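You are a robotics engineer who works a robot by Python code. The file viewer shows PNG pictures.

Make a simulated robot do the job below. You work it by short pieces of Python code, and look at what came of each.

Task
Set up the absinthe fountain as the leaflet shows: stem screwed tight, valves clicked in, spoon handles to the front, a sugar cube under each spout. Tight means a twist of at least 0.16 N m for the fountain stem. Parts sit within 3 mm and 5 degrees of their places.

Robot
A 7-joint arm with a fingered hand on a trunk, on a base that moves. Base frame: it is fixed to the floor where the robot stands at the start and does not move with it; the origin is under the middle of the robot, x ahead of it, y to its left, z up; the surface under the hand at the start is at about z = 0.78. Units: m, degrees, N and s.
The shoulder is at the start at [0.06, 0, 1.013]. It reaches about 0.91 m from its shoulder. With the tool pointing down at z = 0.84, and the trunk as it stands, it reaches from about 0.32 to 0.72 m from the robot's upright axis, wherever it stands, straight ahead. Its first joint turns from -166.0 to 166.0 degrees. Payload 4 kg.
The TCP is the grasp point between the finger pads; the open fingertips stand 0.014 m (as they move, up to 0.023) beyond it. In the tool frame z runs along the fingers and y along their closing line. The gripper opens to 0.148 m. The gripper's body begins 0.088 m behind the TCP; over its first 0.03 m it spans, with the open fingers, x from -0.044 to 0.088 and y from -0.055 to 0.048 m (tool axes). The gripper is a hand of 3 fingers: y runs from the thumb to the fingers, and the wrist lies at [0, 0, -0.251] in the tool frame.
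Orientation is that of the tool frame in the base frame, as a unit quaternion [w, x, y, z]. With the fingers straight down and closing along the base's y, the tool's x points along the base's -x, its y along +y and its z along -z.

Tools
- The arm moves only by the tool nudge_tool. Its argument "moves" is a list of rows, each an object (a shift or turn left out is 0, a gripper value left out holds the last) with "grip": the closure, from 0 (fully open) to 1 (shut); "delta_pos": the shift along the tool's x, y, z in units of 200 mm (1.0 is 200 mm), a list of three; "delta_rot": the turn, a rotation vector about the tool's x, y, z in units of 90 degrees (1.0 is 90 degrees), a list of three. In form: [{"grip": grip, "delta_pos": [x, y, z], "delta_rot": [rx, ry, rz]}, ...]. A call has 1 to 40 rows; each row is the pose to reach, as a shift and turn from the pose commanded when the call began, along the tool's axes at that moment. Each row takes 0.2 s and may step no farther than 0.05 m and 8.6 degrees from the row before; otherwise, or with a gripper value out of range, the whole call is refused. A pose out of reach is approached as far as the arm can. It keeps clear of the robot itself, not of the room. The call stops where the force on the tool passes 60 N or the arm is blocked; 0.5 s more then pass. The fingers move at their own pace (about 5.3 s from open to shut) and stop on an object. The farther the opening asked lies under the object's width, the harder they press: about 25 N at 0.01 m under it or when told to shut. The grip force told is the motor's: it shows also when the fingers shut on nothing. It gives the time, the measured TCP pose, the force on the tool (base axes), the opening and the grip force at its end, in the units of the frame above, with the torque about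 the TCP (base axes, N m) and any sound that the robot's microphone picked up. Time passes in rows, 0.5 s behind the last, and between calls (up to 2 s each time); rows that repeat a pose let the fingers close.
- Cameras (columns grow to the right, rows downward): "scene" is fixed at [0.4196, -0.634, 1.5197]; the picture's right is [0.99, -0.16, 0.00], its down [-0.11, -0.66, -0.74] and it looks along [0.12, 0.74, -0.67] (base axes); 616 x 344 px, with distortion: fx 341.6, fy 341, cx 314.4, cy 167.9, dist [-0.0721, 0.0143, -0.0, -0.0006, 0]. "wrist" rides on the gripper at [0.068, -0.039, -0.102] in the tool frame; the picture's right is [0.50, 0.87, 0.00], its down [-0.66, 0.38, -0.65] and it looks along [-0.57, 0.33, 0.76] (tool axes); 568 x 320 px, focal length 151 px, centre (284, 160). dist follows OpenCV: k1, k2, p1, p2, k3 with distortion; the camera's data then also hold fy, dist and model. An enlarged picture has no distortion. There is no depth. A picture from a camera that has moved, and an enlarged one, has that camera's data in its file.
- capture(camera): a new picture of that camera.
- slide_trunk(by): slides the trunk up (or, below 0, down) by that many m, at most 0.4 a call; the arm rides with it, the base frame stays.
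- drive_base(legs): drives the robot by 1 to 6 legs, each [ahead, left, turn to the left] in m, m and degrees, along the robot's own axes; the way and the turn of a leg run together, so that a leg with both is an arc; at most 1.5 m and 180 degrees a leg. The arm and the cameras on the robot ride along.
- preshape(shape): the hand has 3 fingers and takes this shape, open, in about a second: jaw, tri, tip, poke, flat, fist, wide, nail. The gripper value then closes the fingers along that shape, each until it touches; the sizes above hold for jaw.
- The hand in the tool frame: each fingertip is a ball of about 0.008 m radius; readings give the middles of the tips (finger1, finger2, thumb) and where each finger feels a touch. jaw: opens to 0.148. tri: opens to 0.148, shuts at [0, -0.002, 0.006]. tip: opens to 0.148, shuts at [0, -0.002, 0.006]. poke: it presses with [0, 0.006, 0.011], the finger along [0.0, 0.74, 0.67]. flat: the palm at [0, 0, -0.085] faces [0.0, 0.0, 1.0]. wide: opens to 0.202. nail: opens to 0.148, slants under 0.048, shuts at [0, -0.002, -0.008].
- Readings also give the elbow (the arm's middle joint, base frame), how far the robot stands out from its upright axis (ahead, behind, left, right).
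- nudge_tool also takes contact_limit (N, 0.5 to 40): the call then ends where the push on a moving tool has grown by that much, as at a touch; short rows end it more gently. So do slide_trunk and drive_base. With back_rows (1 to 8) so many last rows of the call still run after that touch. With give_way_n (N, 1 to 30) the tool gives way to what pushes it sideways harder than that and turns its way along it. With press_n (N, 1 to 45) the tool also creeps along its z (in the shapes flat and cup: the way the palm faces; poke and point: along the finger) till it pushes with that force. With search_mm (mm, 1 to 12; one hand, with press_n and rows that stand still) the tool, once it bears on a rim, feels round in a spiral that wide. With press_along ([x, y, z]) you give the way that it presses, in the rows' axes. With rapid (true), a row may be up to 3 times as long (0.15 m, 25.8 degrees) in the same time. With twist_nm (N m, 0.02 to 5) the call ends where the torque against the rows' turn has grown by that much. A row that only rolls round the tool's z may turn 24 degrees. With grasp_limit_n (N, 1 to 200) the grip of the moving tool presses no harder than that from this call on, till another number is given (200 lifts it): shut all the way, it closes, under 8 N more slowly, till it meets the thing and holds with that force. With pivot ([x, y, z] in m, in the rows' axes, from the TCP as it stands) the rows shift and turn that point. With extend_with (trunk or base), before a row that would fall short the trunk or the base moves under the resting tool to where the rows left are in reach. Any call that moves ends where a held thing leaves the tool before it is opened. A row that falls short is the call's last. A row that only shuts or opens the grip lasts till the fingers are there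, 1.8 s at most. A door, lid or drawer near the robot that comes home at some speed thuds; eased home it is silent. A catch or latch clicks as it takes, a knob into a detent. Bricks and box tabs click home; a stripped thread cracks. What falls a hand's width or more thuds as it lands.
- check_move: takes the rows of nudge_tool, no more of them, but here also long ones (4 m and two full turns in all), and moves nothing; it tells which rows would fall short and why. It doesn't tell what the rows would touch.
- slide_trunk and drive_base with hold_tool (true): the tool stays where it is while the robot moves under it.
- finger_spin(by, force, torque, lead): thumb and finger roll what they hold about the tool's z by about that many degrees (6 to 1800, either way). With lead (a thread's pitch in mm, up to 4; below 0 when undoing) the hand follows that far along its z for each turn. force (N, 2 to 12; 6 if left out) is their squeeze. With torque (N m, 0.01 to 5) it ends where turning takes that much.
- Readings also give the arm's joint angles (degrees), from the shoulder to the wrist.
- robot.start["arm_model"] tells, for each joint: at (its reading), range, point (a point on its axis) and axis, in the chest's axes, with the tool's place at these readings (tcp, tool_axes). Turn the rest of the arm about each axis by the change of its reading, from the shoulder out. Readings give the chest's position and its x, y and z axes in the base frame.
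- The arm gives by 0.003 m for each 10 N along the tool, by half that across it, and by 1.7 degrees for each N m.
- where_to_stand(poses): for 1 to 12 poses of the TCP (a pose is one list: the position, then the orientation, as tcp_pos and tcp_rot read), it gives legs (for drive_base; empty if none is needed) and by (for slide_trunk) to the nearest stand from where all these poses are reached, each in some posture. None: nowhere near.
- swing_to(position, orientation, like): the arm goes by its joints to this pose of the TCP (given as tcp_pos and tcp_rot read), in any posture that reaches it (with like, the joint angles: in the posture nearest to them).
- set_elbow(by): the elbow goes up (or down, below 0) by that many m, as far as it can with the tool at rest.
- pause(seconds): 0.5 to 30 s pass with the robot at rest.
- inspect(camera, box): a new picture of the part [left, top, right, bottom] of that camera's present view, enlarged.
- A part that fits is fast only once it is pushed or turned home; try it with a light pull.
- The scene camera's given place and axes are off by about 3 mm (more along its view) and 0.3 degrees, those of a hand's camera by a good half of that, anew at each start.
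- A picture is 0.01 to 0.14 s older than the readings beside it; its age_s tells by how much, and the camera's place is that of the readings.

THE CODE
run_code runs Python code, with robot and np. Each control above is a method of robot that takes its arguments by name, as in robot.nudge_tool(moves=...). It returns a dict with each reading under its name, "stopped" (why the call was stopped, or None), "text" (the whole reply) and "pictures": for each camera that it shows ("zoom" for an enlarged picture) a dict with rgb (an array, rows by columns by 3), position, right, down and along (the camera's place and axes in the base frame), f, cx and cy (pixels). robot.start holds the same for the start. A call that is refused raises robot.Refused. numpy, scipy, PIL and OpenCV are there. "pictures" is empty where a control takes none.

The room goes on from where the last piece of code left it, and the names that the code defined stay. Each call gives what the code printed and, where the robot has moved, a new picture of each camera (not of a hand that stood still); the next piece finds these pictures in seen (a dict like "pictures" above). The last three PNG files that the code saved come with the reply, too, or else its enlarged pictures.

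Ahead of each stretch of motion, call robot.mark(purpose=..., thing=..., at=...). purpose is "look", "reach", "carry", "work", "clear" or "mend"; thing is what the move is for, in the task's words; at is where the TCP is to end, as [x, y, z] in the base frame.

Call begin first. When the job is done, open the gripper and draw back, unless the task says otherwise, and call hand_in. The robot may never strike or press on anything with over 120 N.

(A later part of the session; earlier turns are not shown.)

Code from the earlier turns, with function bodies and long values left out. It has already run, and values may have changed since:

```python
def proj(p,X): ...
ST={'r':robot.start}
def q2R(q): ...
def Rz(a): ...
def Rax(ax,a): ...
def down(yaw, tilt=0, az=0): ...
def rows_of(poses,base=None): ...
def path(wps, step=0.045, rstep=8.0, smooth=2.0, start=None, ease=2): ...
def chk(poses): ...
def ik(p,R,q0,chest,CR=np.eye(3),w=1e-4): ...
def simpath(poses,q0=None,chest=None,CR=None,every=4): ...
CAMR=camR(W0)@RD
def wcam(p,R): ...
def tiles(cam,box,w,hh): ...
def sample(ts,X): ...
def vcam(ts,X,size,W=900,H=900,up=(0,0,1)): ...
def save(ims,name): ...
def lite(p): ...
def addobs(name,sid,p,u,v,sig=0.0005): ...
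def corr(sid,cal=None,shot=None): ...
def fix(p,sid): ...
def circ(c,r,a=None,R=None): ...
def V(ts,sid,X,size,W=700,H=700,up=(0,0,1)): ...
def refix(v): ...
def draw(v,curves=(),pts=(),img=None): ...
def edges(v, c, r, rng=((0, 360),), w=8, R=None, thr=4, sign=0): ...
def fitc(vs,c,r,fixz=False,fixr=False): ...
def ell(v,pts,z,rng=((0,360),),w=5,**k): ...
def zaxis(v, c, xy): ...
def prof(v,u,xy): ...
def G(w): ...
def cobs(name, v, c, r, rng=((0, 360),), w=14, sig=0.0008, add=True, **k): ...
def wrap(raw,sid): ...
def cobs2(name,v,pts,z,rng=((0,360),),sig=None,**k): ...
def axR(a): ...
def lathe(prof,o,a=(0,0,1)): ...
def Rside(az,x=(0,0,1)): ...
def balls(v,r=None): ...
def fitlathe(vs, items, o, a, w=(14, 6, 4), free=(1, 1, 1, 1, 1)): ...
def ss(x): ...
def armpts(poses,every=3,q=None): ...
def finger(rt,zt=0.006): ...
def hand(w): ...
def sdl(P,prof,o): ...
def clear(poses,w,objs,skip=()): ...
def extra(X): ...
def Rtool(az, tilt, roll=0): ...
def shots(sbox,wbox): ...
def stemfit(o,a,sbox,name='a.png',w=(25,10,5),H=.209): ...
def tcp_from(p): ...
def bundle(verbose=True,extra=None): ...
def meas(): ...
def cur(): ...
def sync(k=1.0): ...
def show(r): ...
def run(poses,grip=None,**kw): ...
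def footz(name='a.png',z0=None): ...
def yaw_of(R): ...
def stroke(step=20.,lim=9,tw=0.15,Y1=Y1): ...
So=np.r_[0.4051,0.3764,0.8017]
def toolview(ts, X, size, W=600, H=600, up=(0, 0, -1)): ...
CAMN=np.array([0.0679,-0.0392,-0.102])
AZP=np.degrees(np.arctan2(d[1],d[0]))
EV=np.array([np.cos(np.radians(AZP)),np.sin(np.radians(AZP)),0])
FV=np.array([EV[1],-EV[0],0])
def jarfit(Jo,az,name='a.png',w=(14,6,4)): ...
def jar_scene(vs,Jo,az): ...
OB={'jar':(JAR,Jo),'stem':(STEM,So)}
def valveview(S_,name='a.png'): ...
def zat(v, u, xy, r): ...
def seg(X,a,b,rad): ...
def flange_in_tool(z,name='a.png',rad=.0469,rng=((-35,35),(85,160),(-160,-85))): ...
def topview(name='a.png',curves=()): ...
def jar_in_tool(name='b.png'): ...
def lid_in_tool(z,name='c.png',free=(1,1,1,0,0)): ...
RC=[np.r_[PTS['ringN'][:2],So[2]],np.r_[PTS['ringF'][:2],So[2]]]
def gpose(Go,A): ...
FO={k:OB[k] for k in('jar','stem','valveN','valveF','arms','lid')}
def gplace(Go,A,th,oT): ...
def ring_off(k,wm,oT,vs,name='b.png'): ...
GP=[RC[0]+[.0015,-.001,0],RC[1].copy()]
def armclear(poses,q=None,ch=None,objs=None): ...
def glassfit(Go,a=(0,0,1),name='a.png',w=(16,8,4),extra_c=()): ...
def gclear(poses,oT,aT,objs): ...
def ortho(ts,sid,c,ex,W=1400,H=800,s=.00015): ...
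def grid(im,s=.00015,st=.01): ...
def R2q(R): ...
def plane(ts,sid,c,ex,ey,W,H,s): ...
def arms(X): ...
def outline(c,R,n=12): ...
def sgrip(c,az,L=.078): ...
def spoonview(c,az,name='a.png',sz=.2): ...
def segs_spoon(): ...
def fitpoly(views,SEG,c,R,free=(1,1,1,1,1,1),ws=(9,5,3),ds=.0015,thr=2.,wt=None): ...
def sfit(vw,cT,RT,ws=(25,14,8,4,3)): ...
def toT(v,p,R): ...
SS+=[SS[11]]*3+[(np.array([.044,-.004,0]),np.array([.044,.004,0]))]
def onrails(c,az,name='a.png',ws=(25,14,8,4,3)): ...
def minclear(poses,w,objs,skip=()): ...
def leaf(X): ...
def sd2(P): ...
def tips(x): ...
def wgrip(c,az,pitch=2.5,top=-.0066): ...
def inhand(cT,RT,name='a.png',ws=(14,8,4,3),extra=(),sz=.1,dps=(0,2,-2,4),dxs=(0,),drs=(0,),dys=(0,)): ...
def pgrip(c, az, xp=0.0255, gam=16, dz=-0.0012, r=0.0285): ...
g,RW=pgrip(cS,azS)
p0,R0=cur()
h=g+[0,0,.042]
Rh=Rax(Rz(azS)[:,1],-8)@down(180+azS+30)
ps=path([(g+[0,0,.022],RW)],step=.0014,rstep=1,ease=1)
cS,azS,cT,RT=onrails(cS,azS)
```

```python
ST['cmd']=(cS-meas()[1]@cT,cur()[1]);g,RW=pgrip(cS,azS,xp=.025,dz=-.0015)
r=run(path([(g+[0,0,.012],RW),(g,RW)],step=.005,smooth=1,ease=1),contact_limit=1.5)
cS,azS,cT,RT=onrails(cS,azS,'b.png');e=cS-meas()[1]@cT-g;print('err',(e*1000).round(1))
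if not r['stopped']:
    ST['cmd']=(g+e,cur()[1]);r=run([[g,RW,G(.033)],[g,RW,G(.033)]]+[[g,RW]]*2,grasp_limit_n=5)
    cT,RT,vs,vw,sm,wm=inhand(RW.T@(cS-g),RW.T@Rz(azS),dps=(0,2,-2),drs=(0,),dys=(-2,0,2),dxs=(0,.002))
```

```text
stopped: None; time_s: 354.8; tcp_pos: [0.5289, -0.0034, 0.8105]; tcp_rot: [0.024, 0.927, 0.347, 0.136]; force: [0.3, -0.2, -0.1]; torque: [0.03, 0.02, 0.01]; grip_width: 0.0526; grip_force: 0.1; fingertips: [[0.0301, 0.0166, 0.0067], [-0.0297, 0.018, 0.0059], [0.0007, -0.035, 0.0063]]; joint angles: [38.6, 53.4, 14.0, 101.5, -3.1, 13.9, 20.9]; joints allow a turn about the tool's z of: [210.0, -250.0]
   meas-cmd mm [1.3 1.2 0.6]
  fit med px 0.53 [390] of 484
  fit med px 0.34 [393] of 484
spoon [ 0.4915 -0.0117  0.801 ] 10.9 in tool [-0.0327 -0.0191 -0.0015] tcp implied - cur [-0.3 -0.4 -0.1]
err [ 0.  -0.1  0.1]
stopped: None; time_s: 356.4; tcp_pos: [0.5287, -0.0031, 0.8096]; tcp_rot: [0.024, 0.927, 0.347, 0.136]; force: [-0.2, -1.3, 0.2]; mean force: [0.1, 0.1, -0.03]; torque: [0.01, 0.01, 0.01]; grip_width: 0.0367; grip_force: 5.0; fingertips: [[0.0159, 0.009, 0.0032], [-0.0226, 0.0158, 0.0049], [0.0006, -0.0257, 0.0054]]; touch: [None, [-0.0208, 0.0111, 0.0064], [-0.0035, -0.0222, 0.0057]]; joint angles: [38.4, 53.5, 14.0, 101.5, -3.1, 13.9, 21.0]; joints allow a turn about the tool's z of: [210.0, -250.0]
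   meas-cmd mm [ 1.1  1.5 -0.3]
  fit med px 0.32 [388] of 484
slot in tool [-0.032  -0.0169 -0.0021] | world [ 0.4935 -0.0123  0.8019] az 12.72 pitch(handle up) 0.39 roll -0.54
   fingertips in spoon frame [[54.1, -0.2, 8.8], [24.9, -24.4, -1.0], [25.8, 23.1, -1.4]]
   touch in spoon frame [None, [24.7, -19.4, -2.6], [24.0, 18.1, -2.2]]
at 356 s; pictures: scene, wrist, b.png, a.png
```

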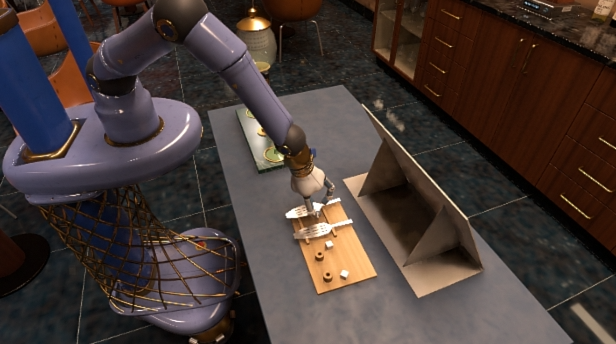

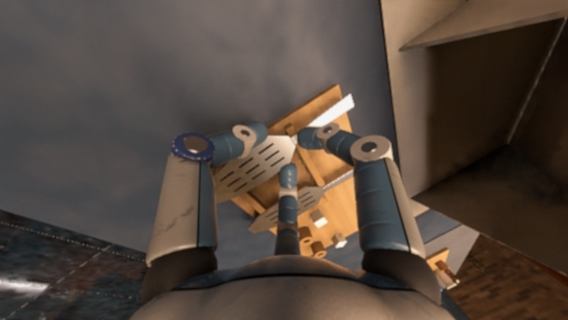

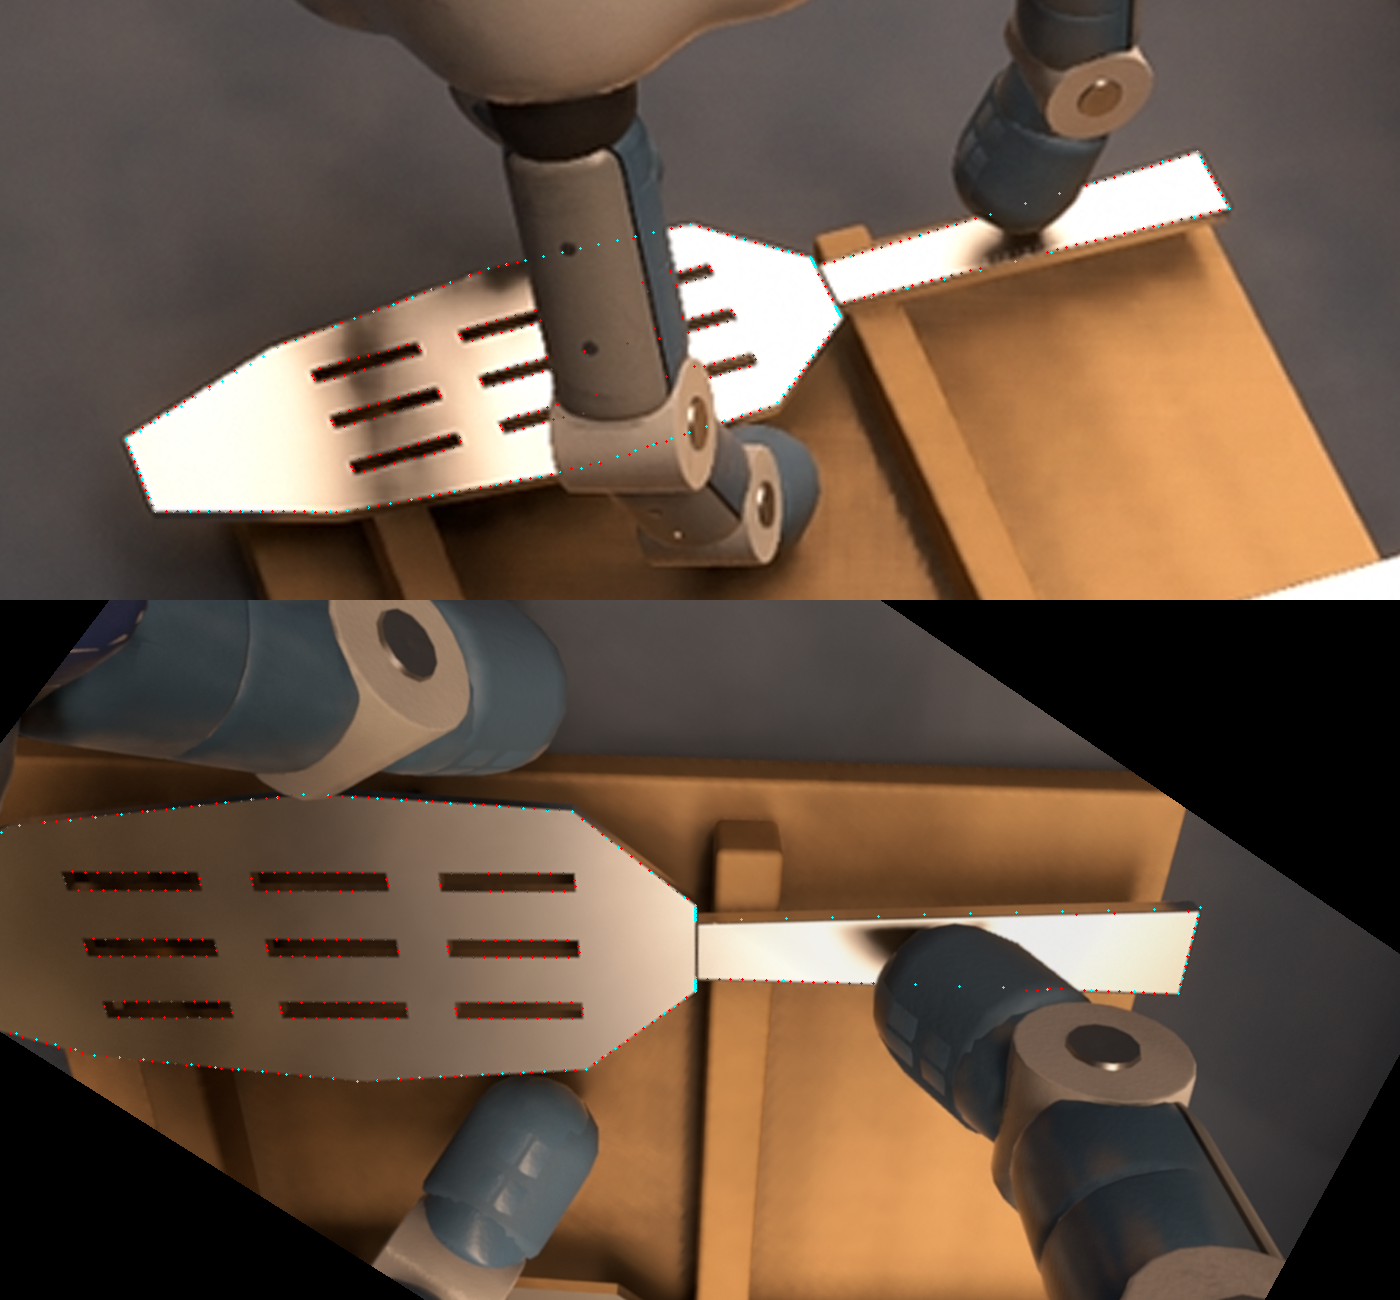

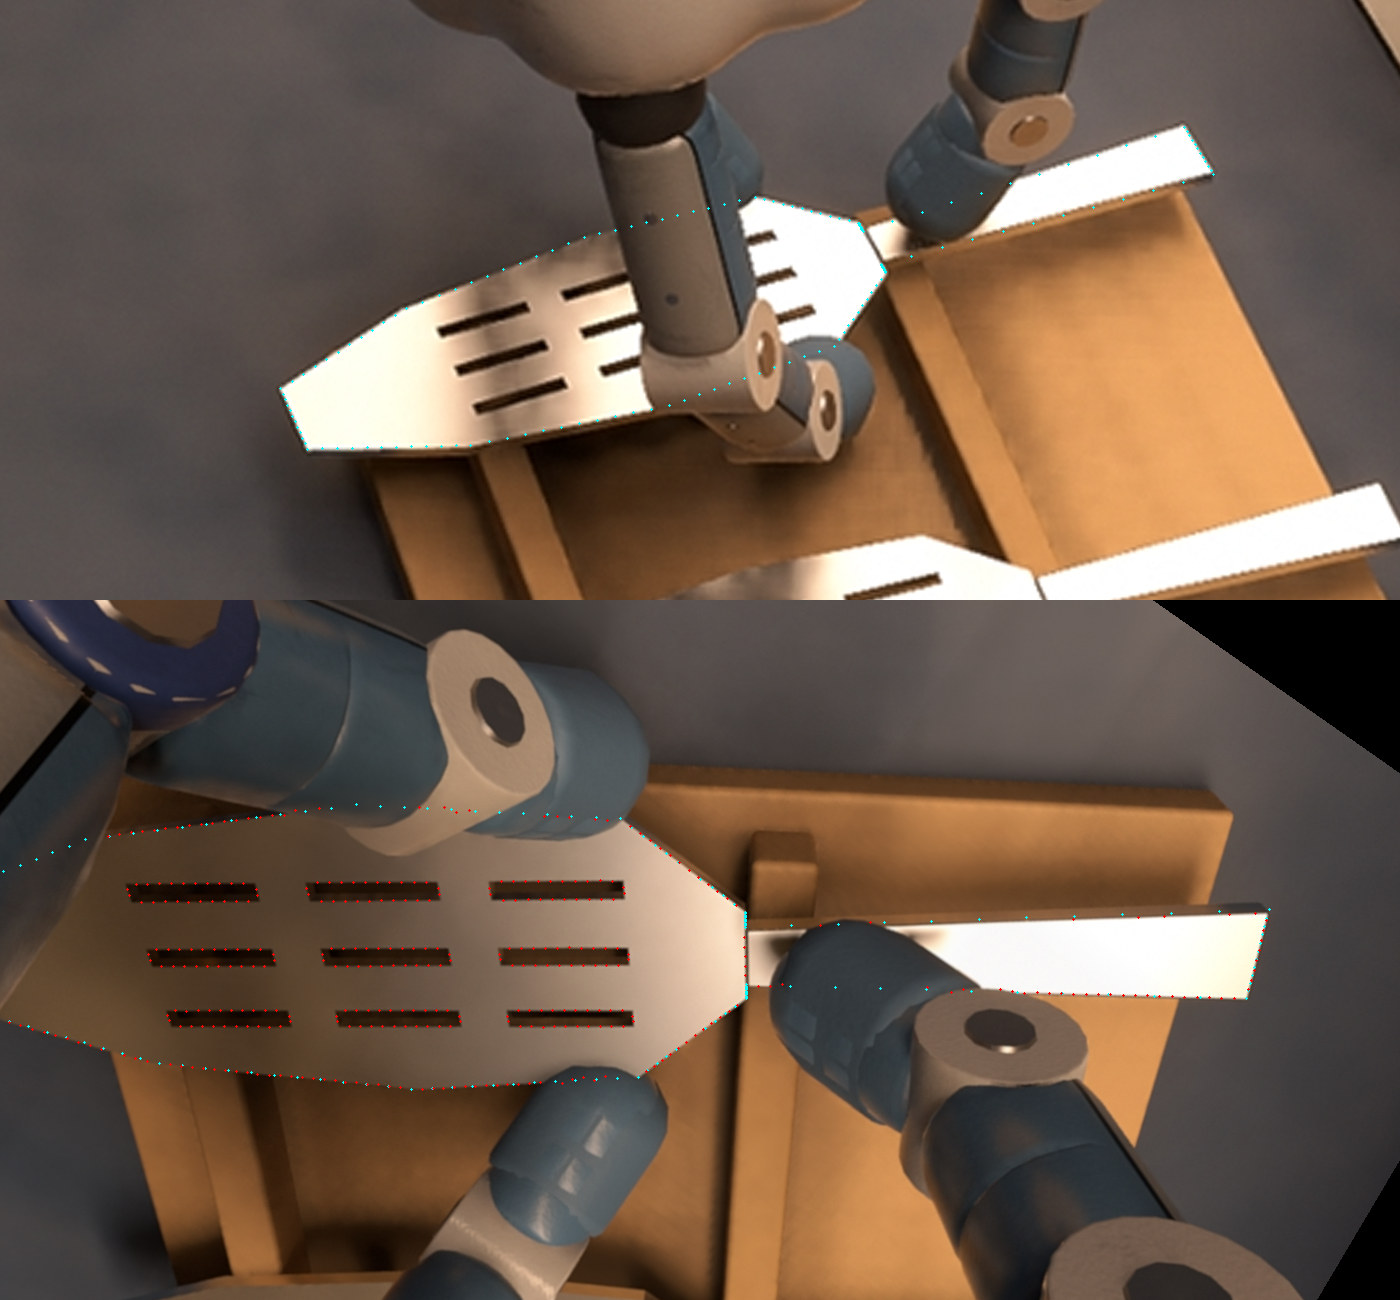

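```python
robot.mark(purpose='carry',thing='spoon',at=(RC[1]+.04*FV+[0,0,.14]).tolist())
p0,R0=cur();r=run([[p0+[0,0,z*.001],R0] for z in(1,3,6,10,14,17,18)])
cT,RT,vs,vw,sm,wm=inhand(cT,RT,dps=(0,2,4,8),drs=(0,),dys=(0,))
```

```text
stopped: None; time_s: 358.2; tcp_pos: [0.5287, -0.0026, 0.8279]; tcp_rot: [0.021, 0.928, 0.346, 0.139]; force: [0.5, -0.3, -0.2]; torque: [-0.02, -0.02, 0.02]; grip_width: 0.0367; grip_force: 4.5; fingertips: [[0.0159, 0.009, 0.0032], [-0.0243, 0.0145, 0.0057], [0.0, -0.0264, 0.0055]]; touch: [None, [-0.0213, 0.0104, 0.0059], [-0.003, -0.0222, 0.0063]]; joint angles: [39.6, 51.1, 15.1, 102.0, -2.7, 15.9, 20.6]; joints allow a turn about the tool's z of: [210.0, -250.0]
   meas-cmd mm [0.8 1.7 0.1]
  fit med px 0.35 [388] of 484
slot in tool [-0.0322 -0.0181 -0.0016] | world [ 0.4929 -0.011   0.8191] az 11.32 pitch(handle up) 1.42 roll 0.03
   fingertips in spoon frame [[54.8, 0.2, 8.7], [24.2, -24.4, -1.9], [25.1, 23.1, -1.4]]
   touch in spoon frame [None, [24.8, -19.4, -2.0], [24.8, 18.0, -2.3]]
at 358 s; pictures: scene, wrist, a.png
```

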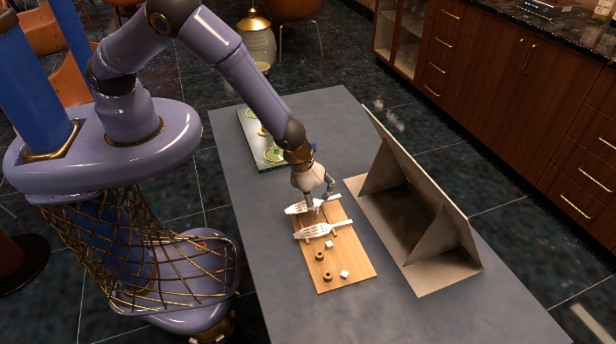

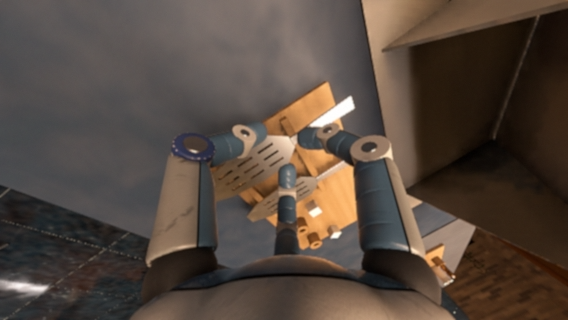

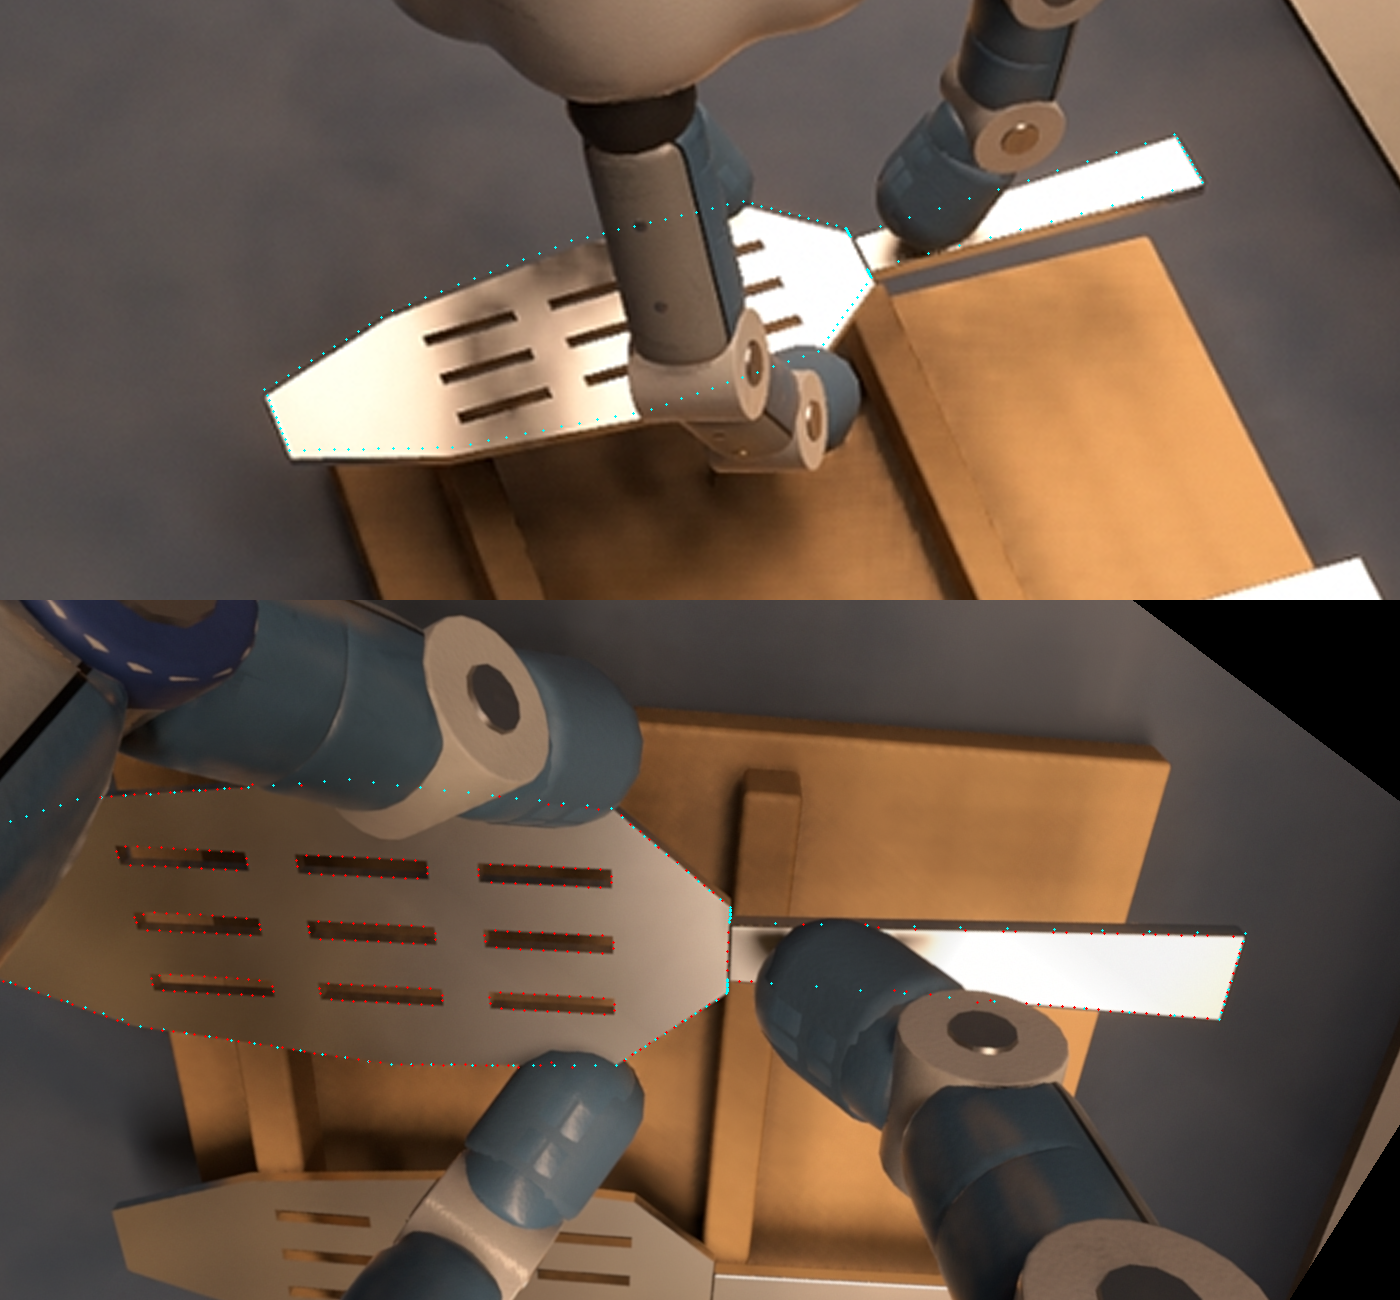

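```python
_hand0=hand if '_hand0' not in globals() else _hand0
def hand(w):
    S,nm=_hand0(w);a=np.radians(np.arange(0,360,6));return np.r_[S,np.c_[.0475*np.cos(a),.0475*np.sin(a),0*a-.0875,0*a+.0005]],nm+['edge']*len(a)
RIMZ=.9317
def sland(k,al,cT,RT,dz=0.,dx=0.,roll=0.):
    Rs=Rz(AZP-90)@Rax([0,1,0],al)@Rax([1,0,0],roll);piv=np.r_[RC[k][:2],RIMZ+dz]+.040*FV
    c=piv-Rs@[.040-dx,0,-.003];R=Rs@RT.T;return c-R@cT,R
def sclear(poses,cT,RT,objs):
    o=outline(cT,RT);o=np.r_[o,o-.003*RT[:,2]]
    for n,(pr,oo) in objs.items():
        d=[(pr(P[0]+o@P[1].T) if callable(pr) else sdl(P[0]+o@P[1].T,pr,oo)).min() for P in poses]
        if min(d)<.06: print('  spoon',n,round(min(d),4),int(np.argmin(d)))
for al in(18,20,22,24,26):
    p,R=sland(1,al,cT,RT,.001,-.001);print(al,p,np.degrees(np.arccos(-R[2,2])).round(1),[(round(np.linalg.norm((p+R@t-RC[1])[:2]),4),round((p+R@t)[2]-RIMZ,4)) for t in ST['r']['fingertips']]);clear([[p,R]],.0367,{k:OB[k] for k in('arms','valveF','jar')})
```

```text
18 [0.4158 0.5167 0.9445] 3.3 [(np.float64(0.0568), np.float64(0.0086)), (np.float64(0.0345), np.float64(0.0079)), (np.float64(0.0343), np.float64(0.0081))]
  clearance arms (-0.0025, 0, 'palm')
  clearance valveF (-0.0021, 0, 'palm')
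  clearance jar (0.036, 0, 'palm')
20 [0.4162 0.5168 0.9446] 5.3 [(np.float64(0.057), np.float64(0.008)), (np.float64(0.0347), np.float64(0.0084)), (np.float64(0.0345), np.float64(0.0086))]
  clearance arms (-0.0006, 0, 'edge')
  clearance valveF (0.0008, 0, 'palm')
  clearance jar (0.0376, 0, 'palm')
22 [0.4166 0.5168 0.9446] 7.3 [(np.float64(0.0572), np.float64(0.0074)), (np.float64(0.0349), np.float64(0.009)), (np.float64(0.0347), np.float64(0.0091))]
  clearance arms (0.0018, 0, 'edge')
  clearance valveF (0.0042, 0, 'palm')
  clearance jar (0.0394, 0, 'palm')
24 [0.417  0.5169 0.9446] 9.3 [(np.float64(0.0575), np.float64(0.0068)), (np.float64(0.0351), np.float64(0.0095)), (np.float64(0.0349), np.float64(0.0096))]
  clearance arms (0.0051, 0, 'edge')
  clearance valveF (0.0078, 0, 'palm')
  clearance jar (0.0413, 0, 'palm')
26 [0.4175 0.517  0.9446] 11.3 [(np.float64(0.0576), np.float64(0.0062)), (np.float64(0.0353), np.float64(0.01)), (np.float64(0.0352), np.float64(0.0101))]
  clearance arms (0.0086, 0, 'edge')
  clearance valveF (0.0117, 0, 'palm')
  clearance jar (0.0435, 0, 'palm')
at 358 s; pictures: none, as the robot has not moved
```

```python
pL,RL=sland(1,24,cT,RT,.0,-.001);p0,R0=cur()
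def W(f,e,z): return np.r_[(So+f*FV+e*EV)[:2],z]
Rmid=sland(1,12,cT,RT)[1];hov=pL+.018*FV+[0,0,.016]
ps=path([(W(.055,-.385,.90),R0),(W(.115,-.27,1.0),sland(1,6,cT,RT)[1]),(W(.2,-.11,1.05),Rmid),(W(.2,.09,1.05),Rmid),(W(.14,.15,1.0),sland(1,20,cT,RT)[1]),(hov,RL)],step=.03,rstep=4,smooth=4,ease=4)
print(len(ps));clear(ps,.037,OB);sclear(ps,cT,RT,OB);armclear(ps);chk(ps)
```

```text
32
  clearance jar (0.0475, 31, 'palm')
  clearance stem (0.0563, 31, 'dist1')
  clearance valveF (0.0219, 31, 'palm')
  clearance arms (0.0233, 31, 'edge')
  clearance g2 (0.0178, 31, 'tip1')
  clearance leaf (0.0433, 9, 'dist0')
  spoon jar 0.0511 19
  spoon valveF 0.0562 27
  spoon arms 0.0119 28
  spoon g2 0.0232 31
  spoon leaf 0.0574 9
  arm clearance (0.042, 31, 'lid') end q [-29.  44.  14.  83.  -6.  62.  91.] 0.0
32 every row is in reach
fingertips at the last pose, as now bent (base frame): [[0.453, 0.525, 0.954], [0.427, 0.494, 0.956], [0.417, 0.541, 0.956]]
at 358 s; pictures: scene, wrist
```

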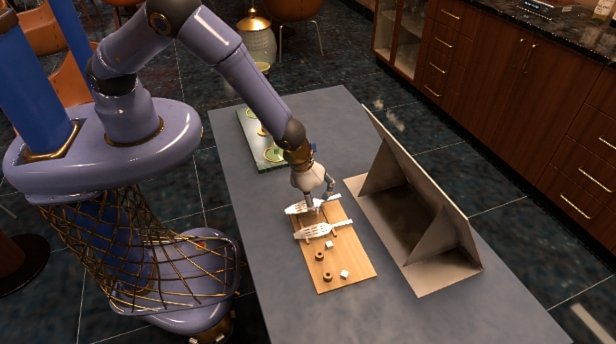

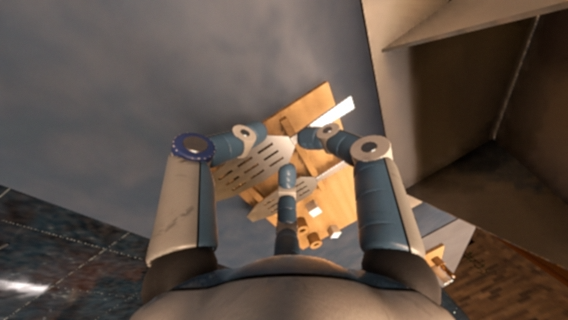

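```python
ps=path([(W(.055,-.385,.90),R0),(W(.115,-.27,1.0),sland(1,6,cT,RT)[1]),(W(.2,-.11,1.045),Rmid),(W(.2,.09,1.04),Rmid),(W(.14,.15,.98),sland(1,14,cT,RT)[1]),(hov,RL)],step=.03,rstep=4,smooth=4,ease=4)
sclear(ps,cT,RT,OB);armclear(ps[:-3]);assert minclear(ps,.037,OB)>.012
robot.mark(purpose='carry',thing='spoon',at=pL.tolist())
r=run(ps)
cT,RT,vs,vw,sm,wm=inhand(cT,RT,dps=(0,2,-2),drs=(0,),dys=(-2,0,2),extra=[circ(GP[1]+[0,0,.13],.0405)],sz=.14)
```

```text
spoon jar 0.0525 19
  spoon arms 0.0229 28
  spoon g2 0.0232 31
  spoon leaf 0.0576 9
  arm clearance (0.049, 28, 'lid') end q [-30.  46.  13.  78.  -7.  62.  92.] 0.0
stopped: None; time_s: 365.1; tcp_pos: [0.4359, 0.5207, 0.9597]; tcp_rot: [-0.016, 0.933, 0.351, -0.08]; force: [-0.1, 0.9, -0.3]; torque: [0.0, -0.02, 0.03]; grip_width: 0.0363; grip_force: 4.9; fingertips: [[0.0159, 0.009, 0.0032], [-0.0255, 0.014, 0.0067], [0.0, -0.0264, 0.0055]]; touch: [None, [-0.0229, 0.0092, 0.006], [-0.0031, -0.022, 0.006]]; joint angles: [-29.1, 43.8, 13.1, 83.2, -5.1, 62.0, 91.0]; joints allow a turn about the tool's z of: [120.0, -300.0]
   meas-cmd mm [1.2 0.2 0.1]
  fit med px 0.32 [368] of 484
slot in tool [-0.0326 -0.0191 -0.0007] | world [0.3985 0.5136 0.9665] az 9.71 pitch(handle up) -23.2 roll 0.69
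   fingertips in spoon frame [[55.5, 1.5, 8.9], [24.6, -24.5, -2.0], [24.9, 23.2, -1.3]]
   touch in spoon frame [None, [24.1, -19.1, -1.5], [24.7, 17.9, -1.8]]
at 365 s; pictures: scene, wrist, a.png
```

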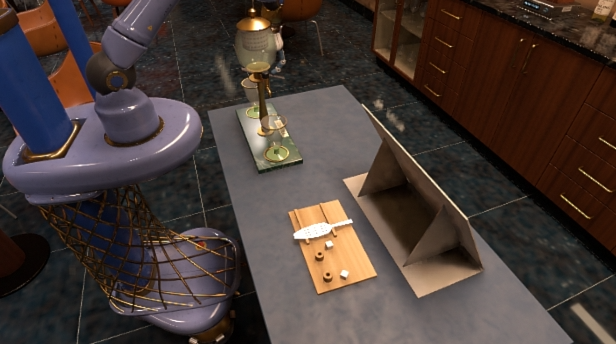

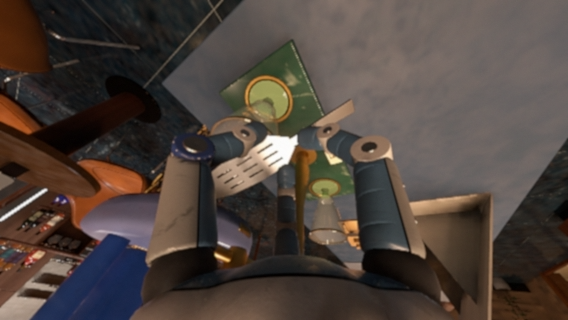

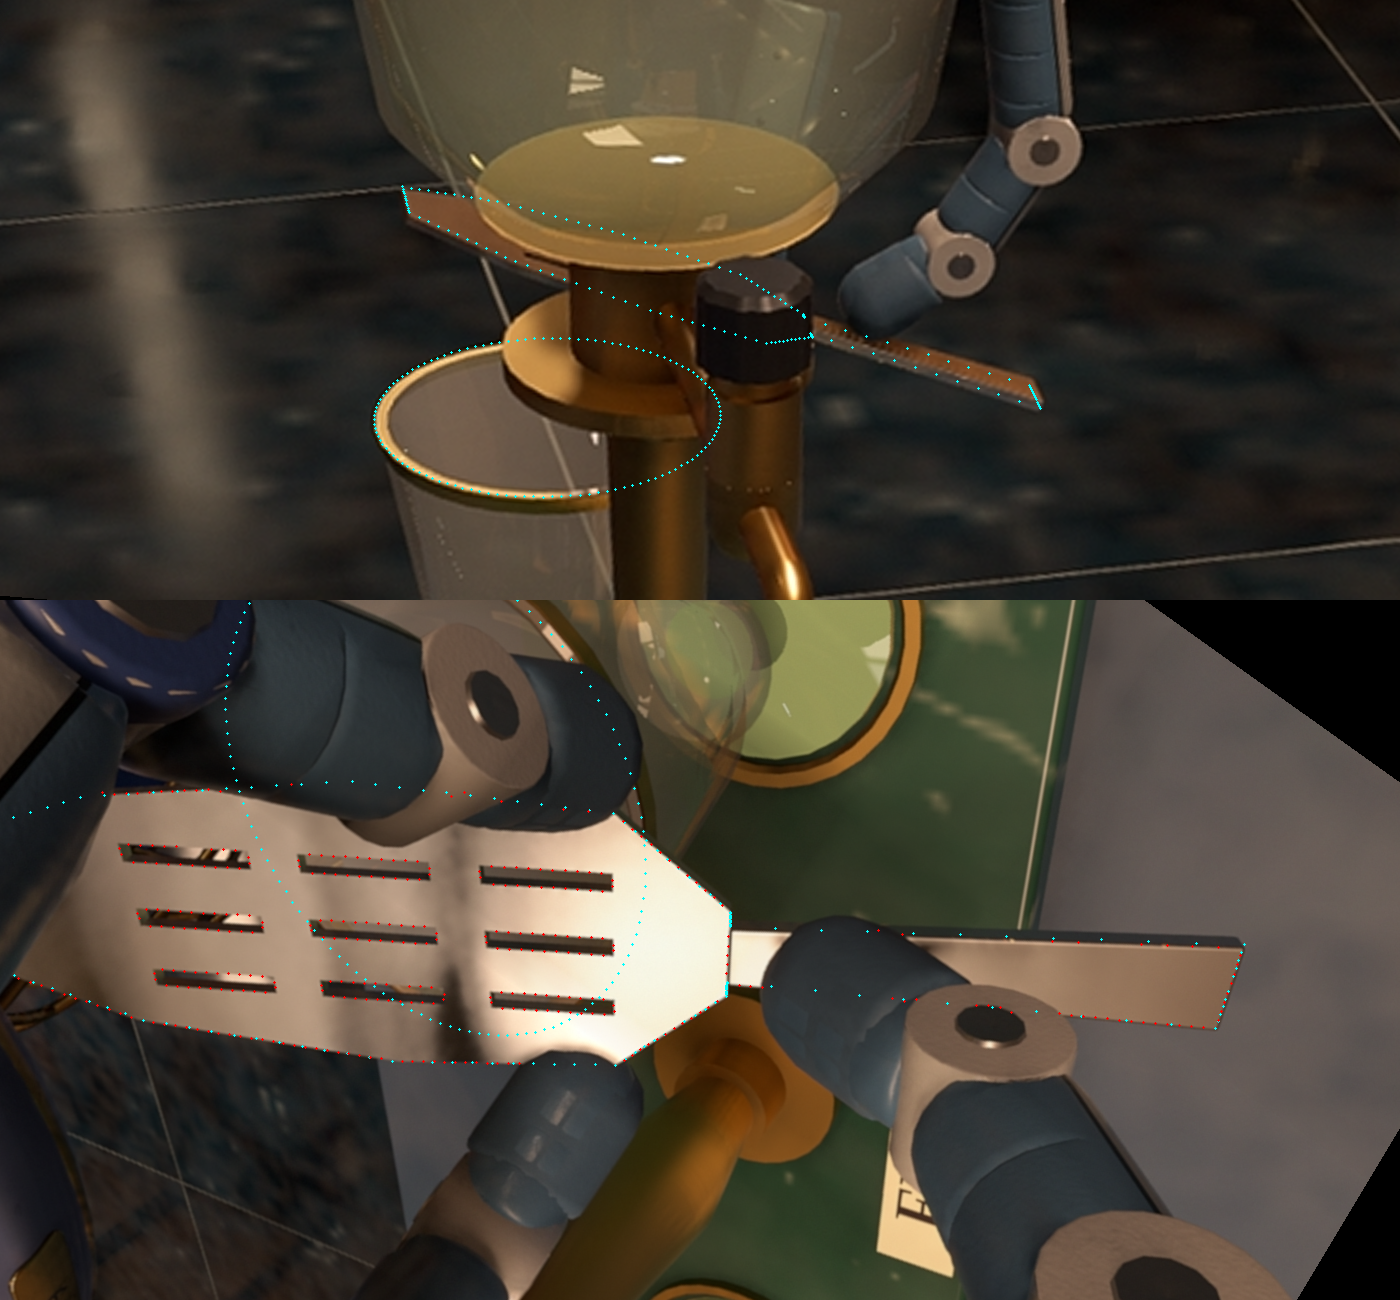

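```python
def locate(k,cT,RT,vs,name='b.png'):
    p0,R0=cur();Rm=meas()[1];X=RC[k]+[0,0,.003];c=Rm.T@(X-p0)
    u=proj(dict(position=CAMN,right=CAMR[0],down=CAMR[1],along=CAMR[2],f=151,cx=284,cy=160),c)[0].astype(int)
    wm=tiles('wrist',[u[0]-70,u[1]-35,u[0]+45,u[1]+60],92,52);v=toolview(wm,c,.13,800,800,up=Rm.T@[0,0,1.])
    c,_,E=fitlathe([v],[(0,0,.0409,((-130,130),))],c,Rm.T@[0,0,1.],w=(10,5,3),free=(1,1,1,0,0))
    pw=X-Rm@c;print('tcp by ring - cur',((pw-p0)*1000).round(1),' by picture pose',((wm[0]['position']-Rm@CAMN-p0)*1000).round(1),' meas',((meas()[0]-p0)*1000).round(1))
    ims=[draw(v,[(circ(GP[k]+[0,0,.13],.0405)-pw)@Rm],E[0])]
    if cT is not None:
        Rw=Rm@RT;Rb=np.c_[vs['right'],vs['down'],vs['along']];SG=[(Rb.T@Rw@a,Rb.T@Rw@b) for a,b in SS]
        c2,_,E2=fitpoly([vs],SG,p0+Rm@cT,Rb,free=(1,1,0,0,0,0),ws=(6,4,3),thr=3);print('   by scene',((c2-p0-Rm@cT)*1000).round(1));ims.append(draw(vs,[],E2[0])[:,250:1150])
    save(ims,name);return pw
pw=locate(1,cT,RT,vs)
```

```text
fit [-0.0292 -0.0162  0.1621] [-0.138  -0.086  -0.9867] med px 0.28 [65]
tcp by ring - cur [ 1.2 -0.6 -0.4]  by picture pose [-0.2 -0.1 -0.4]  meas [0.9 0.1 0.1]
  fit med px 1.45 [206] of 484
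   by scene [ 0.2 -0.4 -0.8]
at 365 s; pictures: b.png
```

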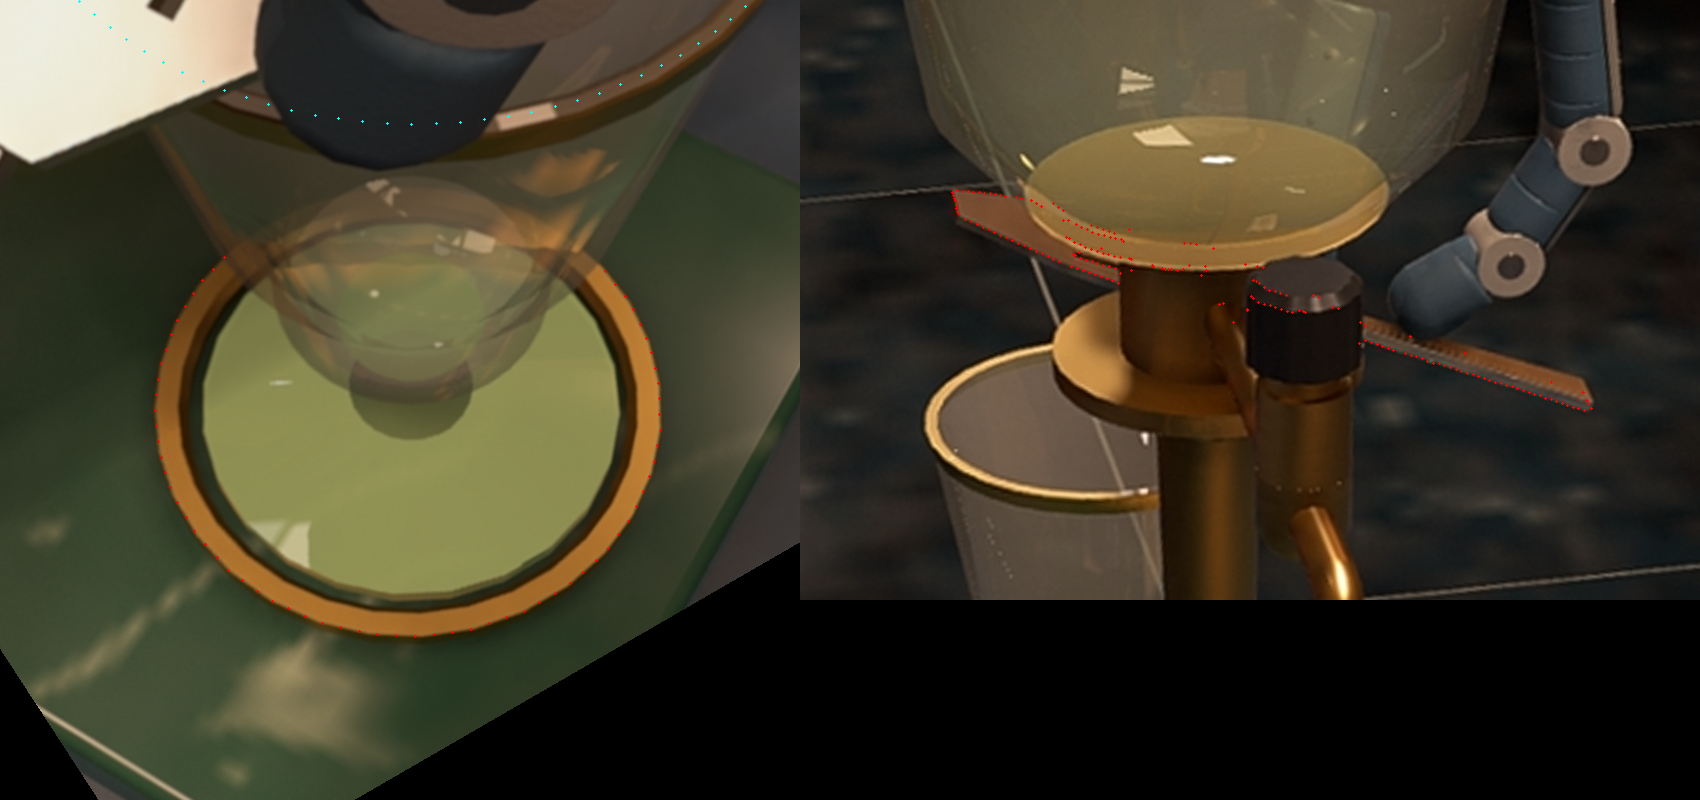

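```python
ST['cmd']=(cur()[0]+[.0006,-.0004,-.0005],cur()[1])
pL,RL=sland(1,23.3,cT,RT,.0025,0);ps=path([(pL+.004*FV+[0,0,.005],RL),(pL,RL)],step=.005,rstep=1,smooth=2,ease=1);clear(ps,.0367,OB);armclear(ps)
assert minclear(ps,.0367,FO if 'arms' in FO else {k:OB[k] for k in('arms','valveF')})>.002
r=run(ps,contact_limit=2)
cT,RT,vs,vw,sm,wm=inhand(cT,RT,dps=(0,),drs=(0,),dys=(-1,0,1),extra=[circ(GP[1]+[0,0,.13],.0405)],sz=.14)
pw=locate(1,cT,RT,vs)
def neck(p): 
    X=p+meas()[1]@(cT+RT@[.04,0,-.003]);d=X-np.r_[RC[k_][:2],RIMZ]-.04*FV;return (np.array([d@FV,d@EV,d[2]])*1000).round(1)
k_=1;print('neck (F,E,z) by ring',neck(pw),'by cur',neck(cur()[0]))
```

```text
clearance jar (0.0443, 5, 'palm')
  clearance stem (0.0554, 2, 'dist1')
  clearance valveF (0.0107, 5, 'palm')
  clearance arms (0.0076, 5, 'edge')
  clearance g2 (0.0023, 5, 'tip2')
  arm clearance (0.035, 5, 'lid') end q [-30.  43.  13.  87.  -6.  59.  91.] 0.0
stopped: None; time_s: 366.6; tcp_pos: [0.4183, 0.5193, 0.9454]; tcp_rot: [-0.008, 0.926, 0.367, -0.083]; force: [0.2, -1.0, 0.0]; torque: [-0.01, 0.0, 0.01]; grip_width: 0.0367; grip_force: 5.0; fingertips: [[0.0159, 0.009, 0.0032], [-0.0226, 0.0152, 0.0058], [0.0, -0.0264, 0.0055]]; touch: [None, [-0.0214, 0.0098, 0.0061], [-0.0025, -0.022, 0.0059]]; joint angles: [-30.0, 43.2, 13.1, 87.1, -5.9, 59.2, 90.7]; joints allow a turn about the tool's z of: [120.0, -300.0]
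   meas-cmd mm [-0.2  1.4 -0.5]
  fit med px 0.35 [380] of 484
slot in tool [-0.032  -0.0179 -0.0016] | world [0.3836 0.5096 0.9535] az 13.66 pitch(handle up) -24.52 roll -0.77
   fingertips in spoon frame [[54.5, 0.1, 8.8], [25.7, -24.2, -1.7], [24.9, 23.2, -1.3]]
   touch in spoon frame [None, [24.3, -18.9, -2.4], [25.0, 18.1, -1.7]]
fit [-0.0145 -0.0106  0.1465] [-0.148  -0.0758 -0.9861] med px 0.26 [65]
tcp by ring - cur [ 0.5 -0.6  0.4]  by picture pose [-1.2 -0.9  0.7]  meas [-0.1  1.  -0.4]
  fit med px 0.57 [176] of 484
   by scene [-0.5  0.   0. ]
neck (F,E,z) by ring [1.2 0.2 2.9] by cur [0.8 0.9 2.4]
at 367 s; pictures: scene, wrist, a.png, b.png
```

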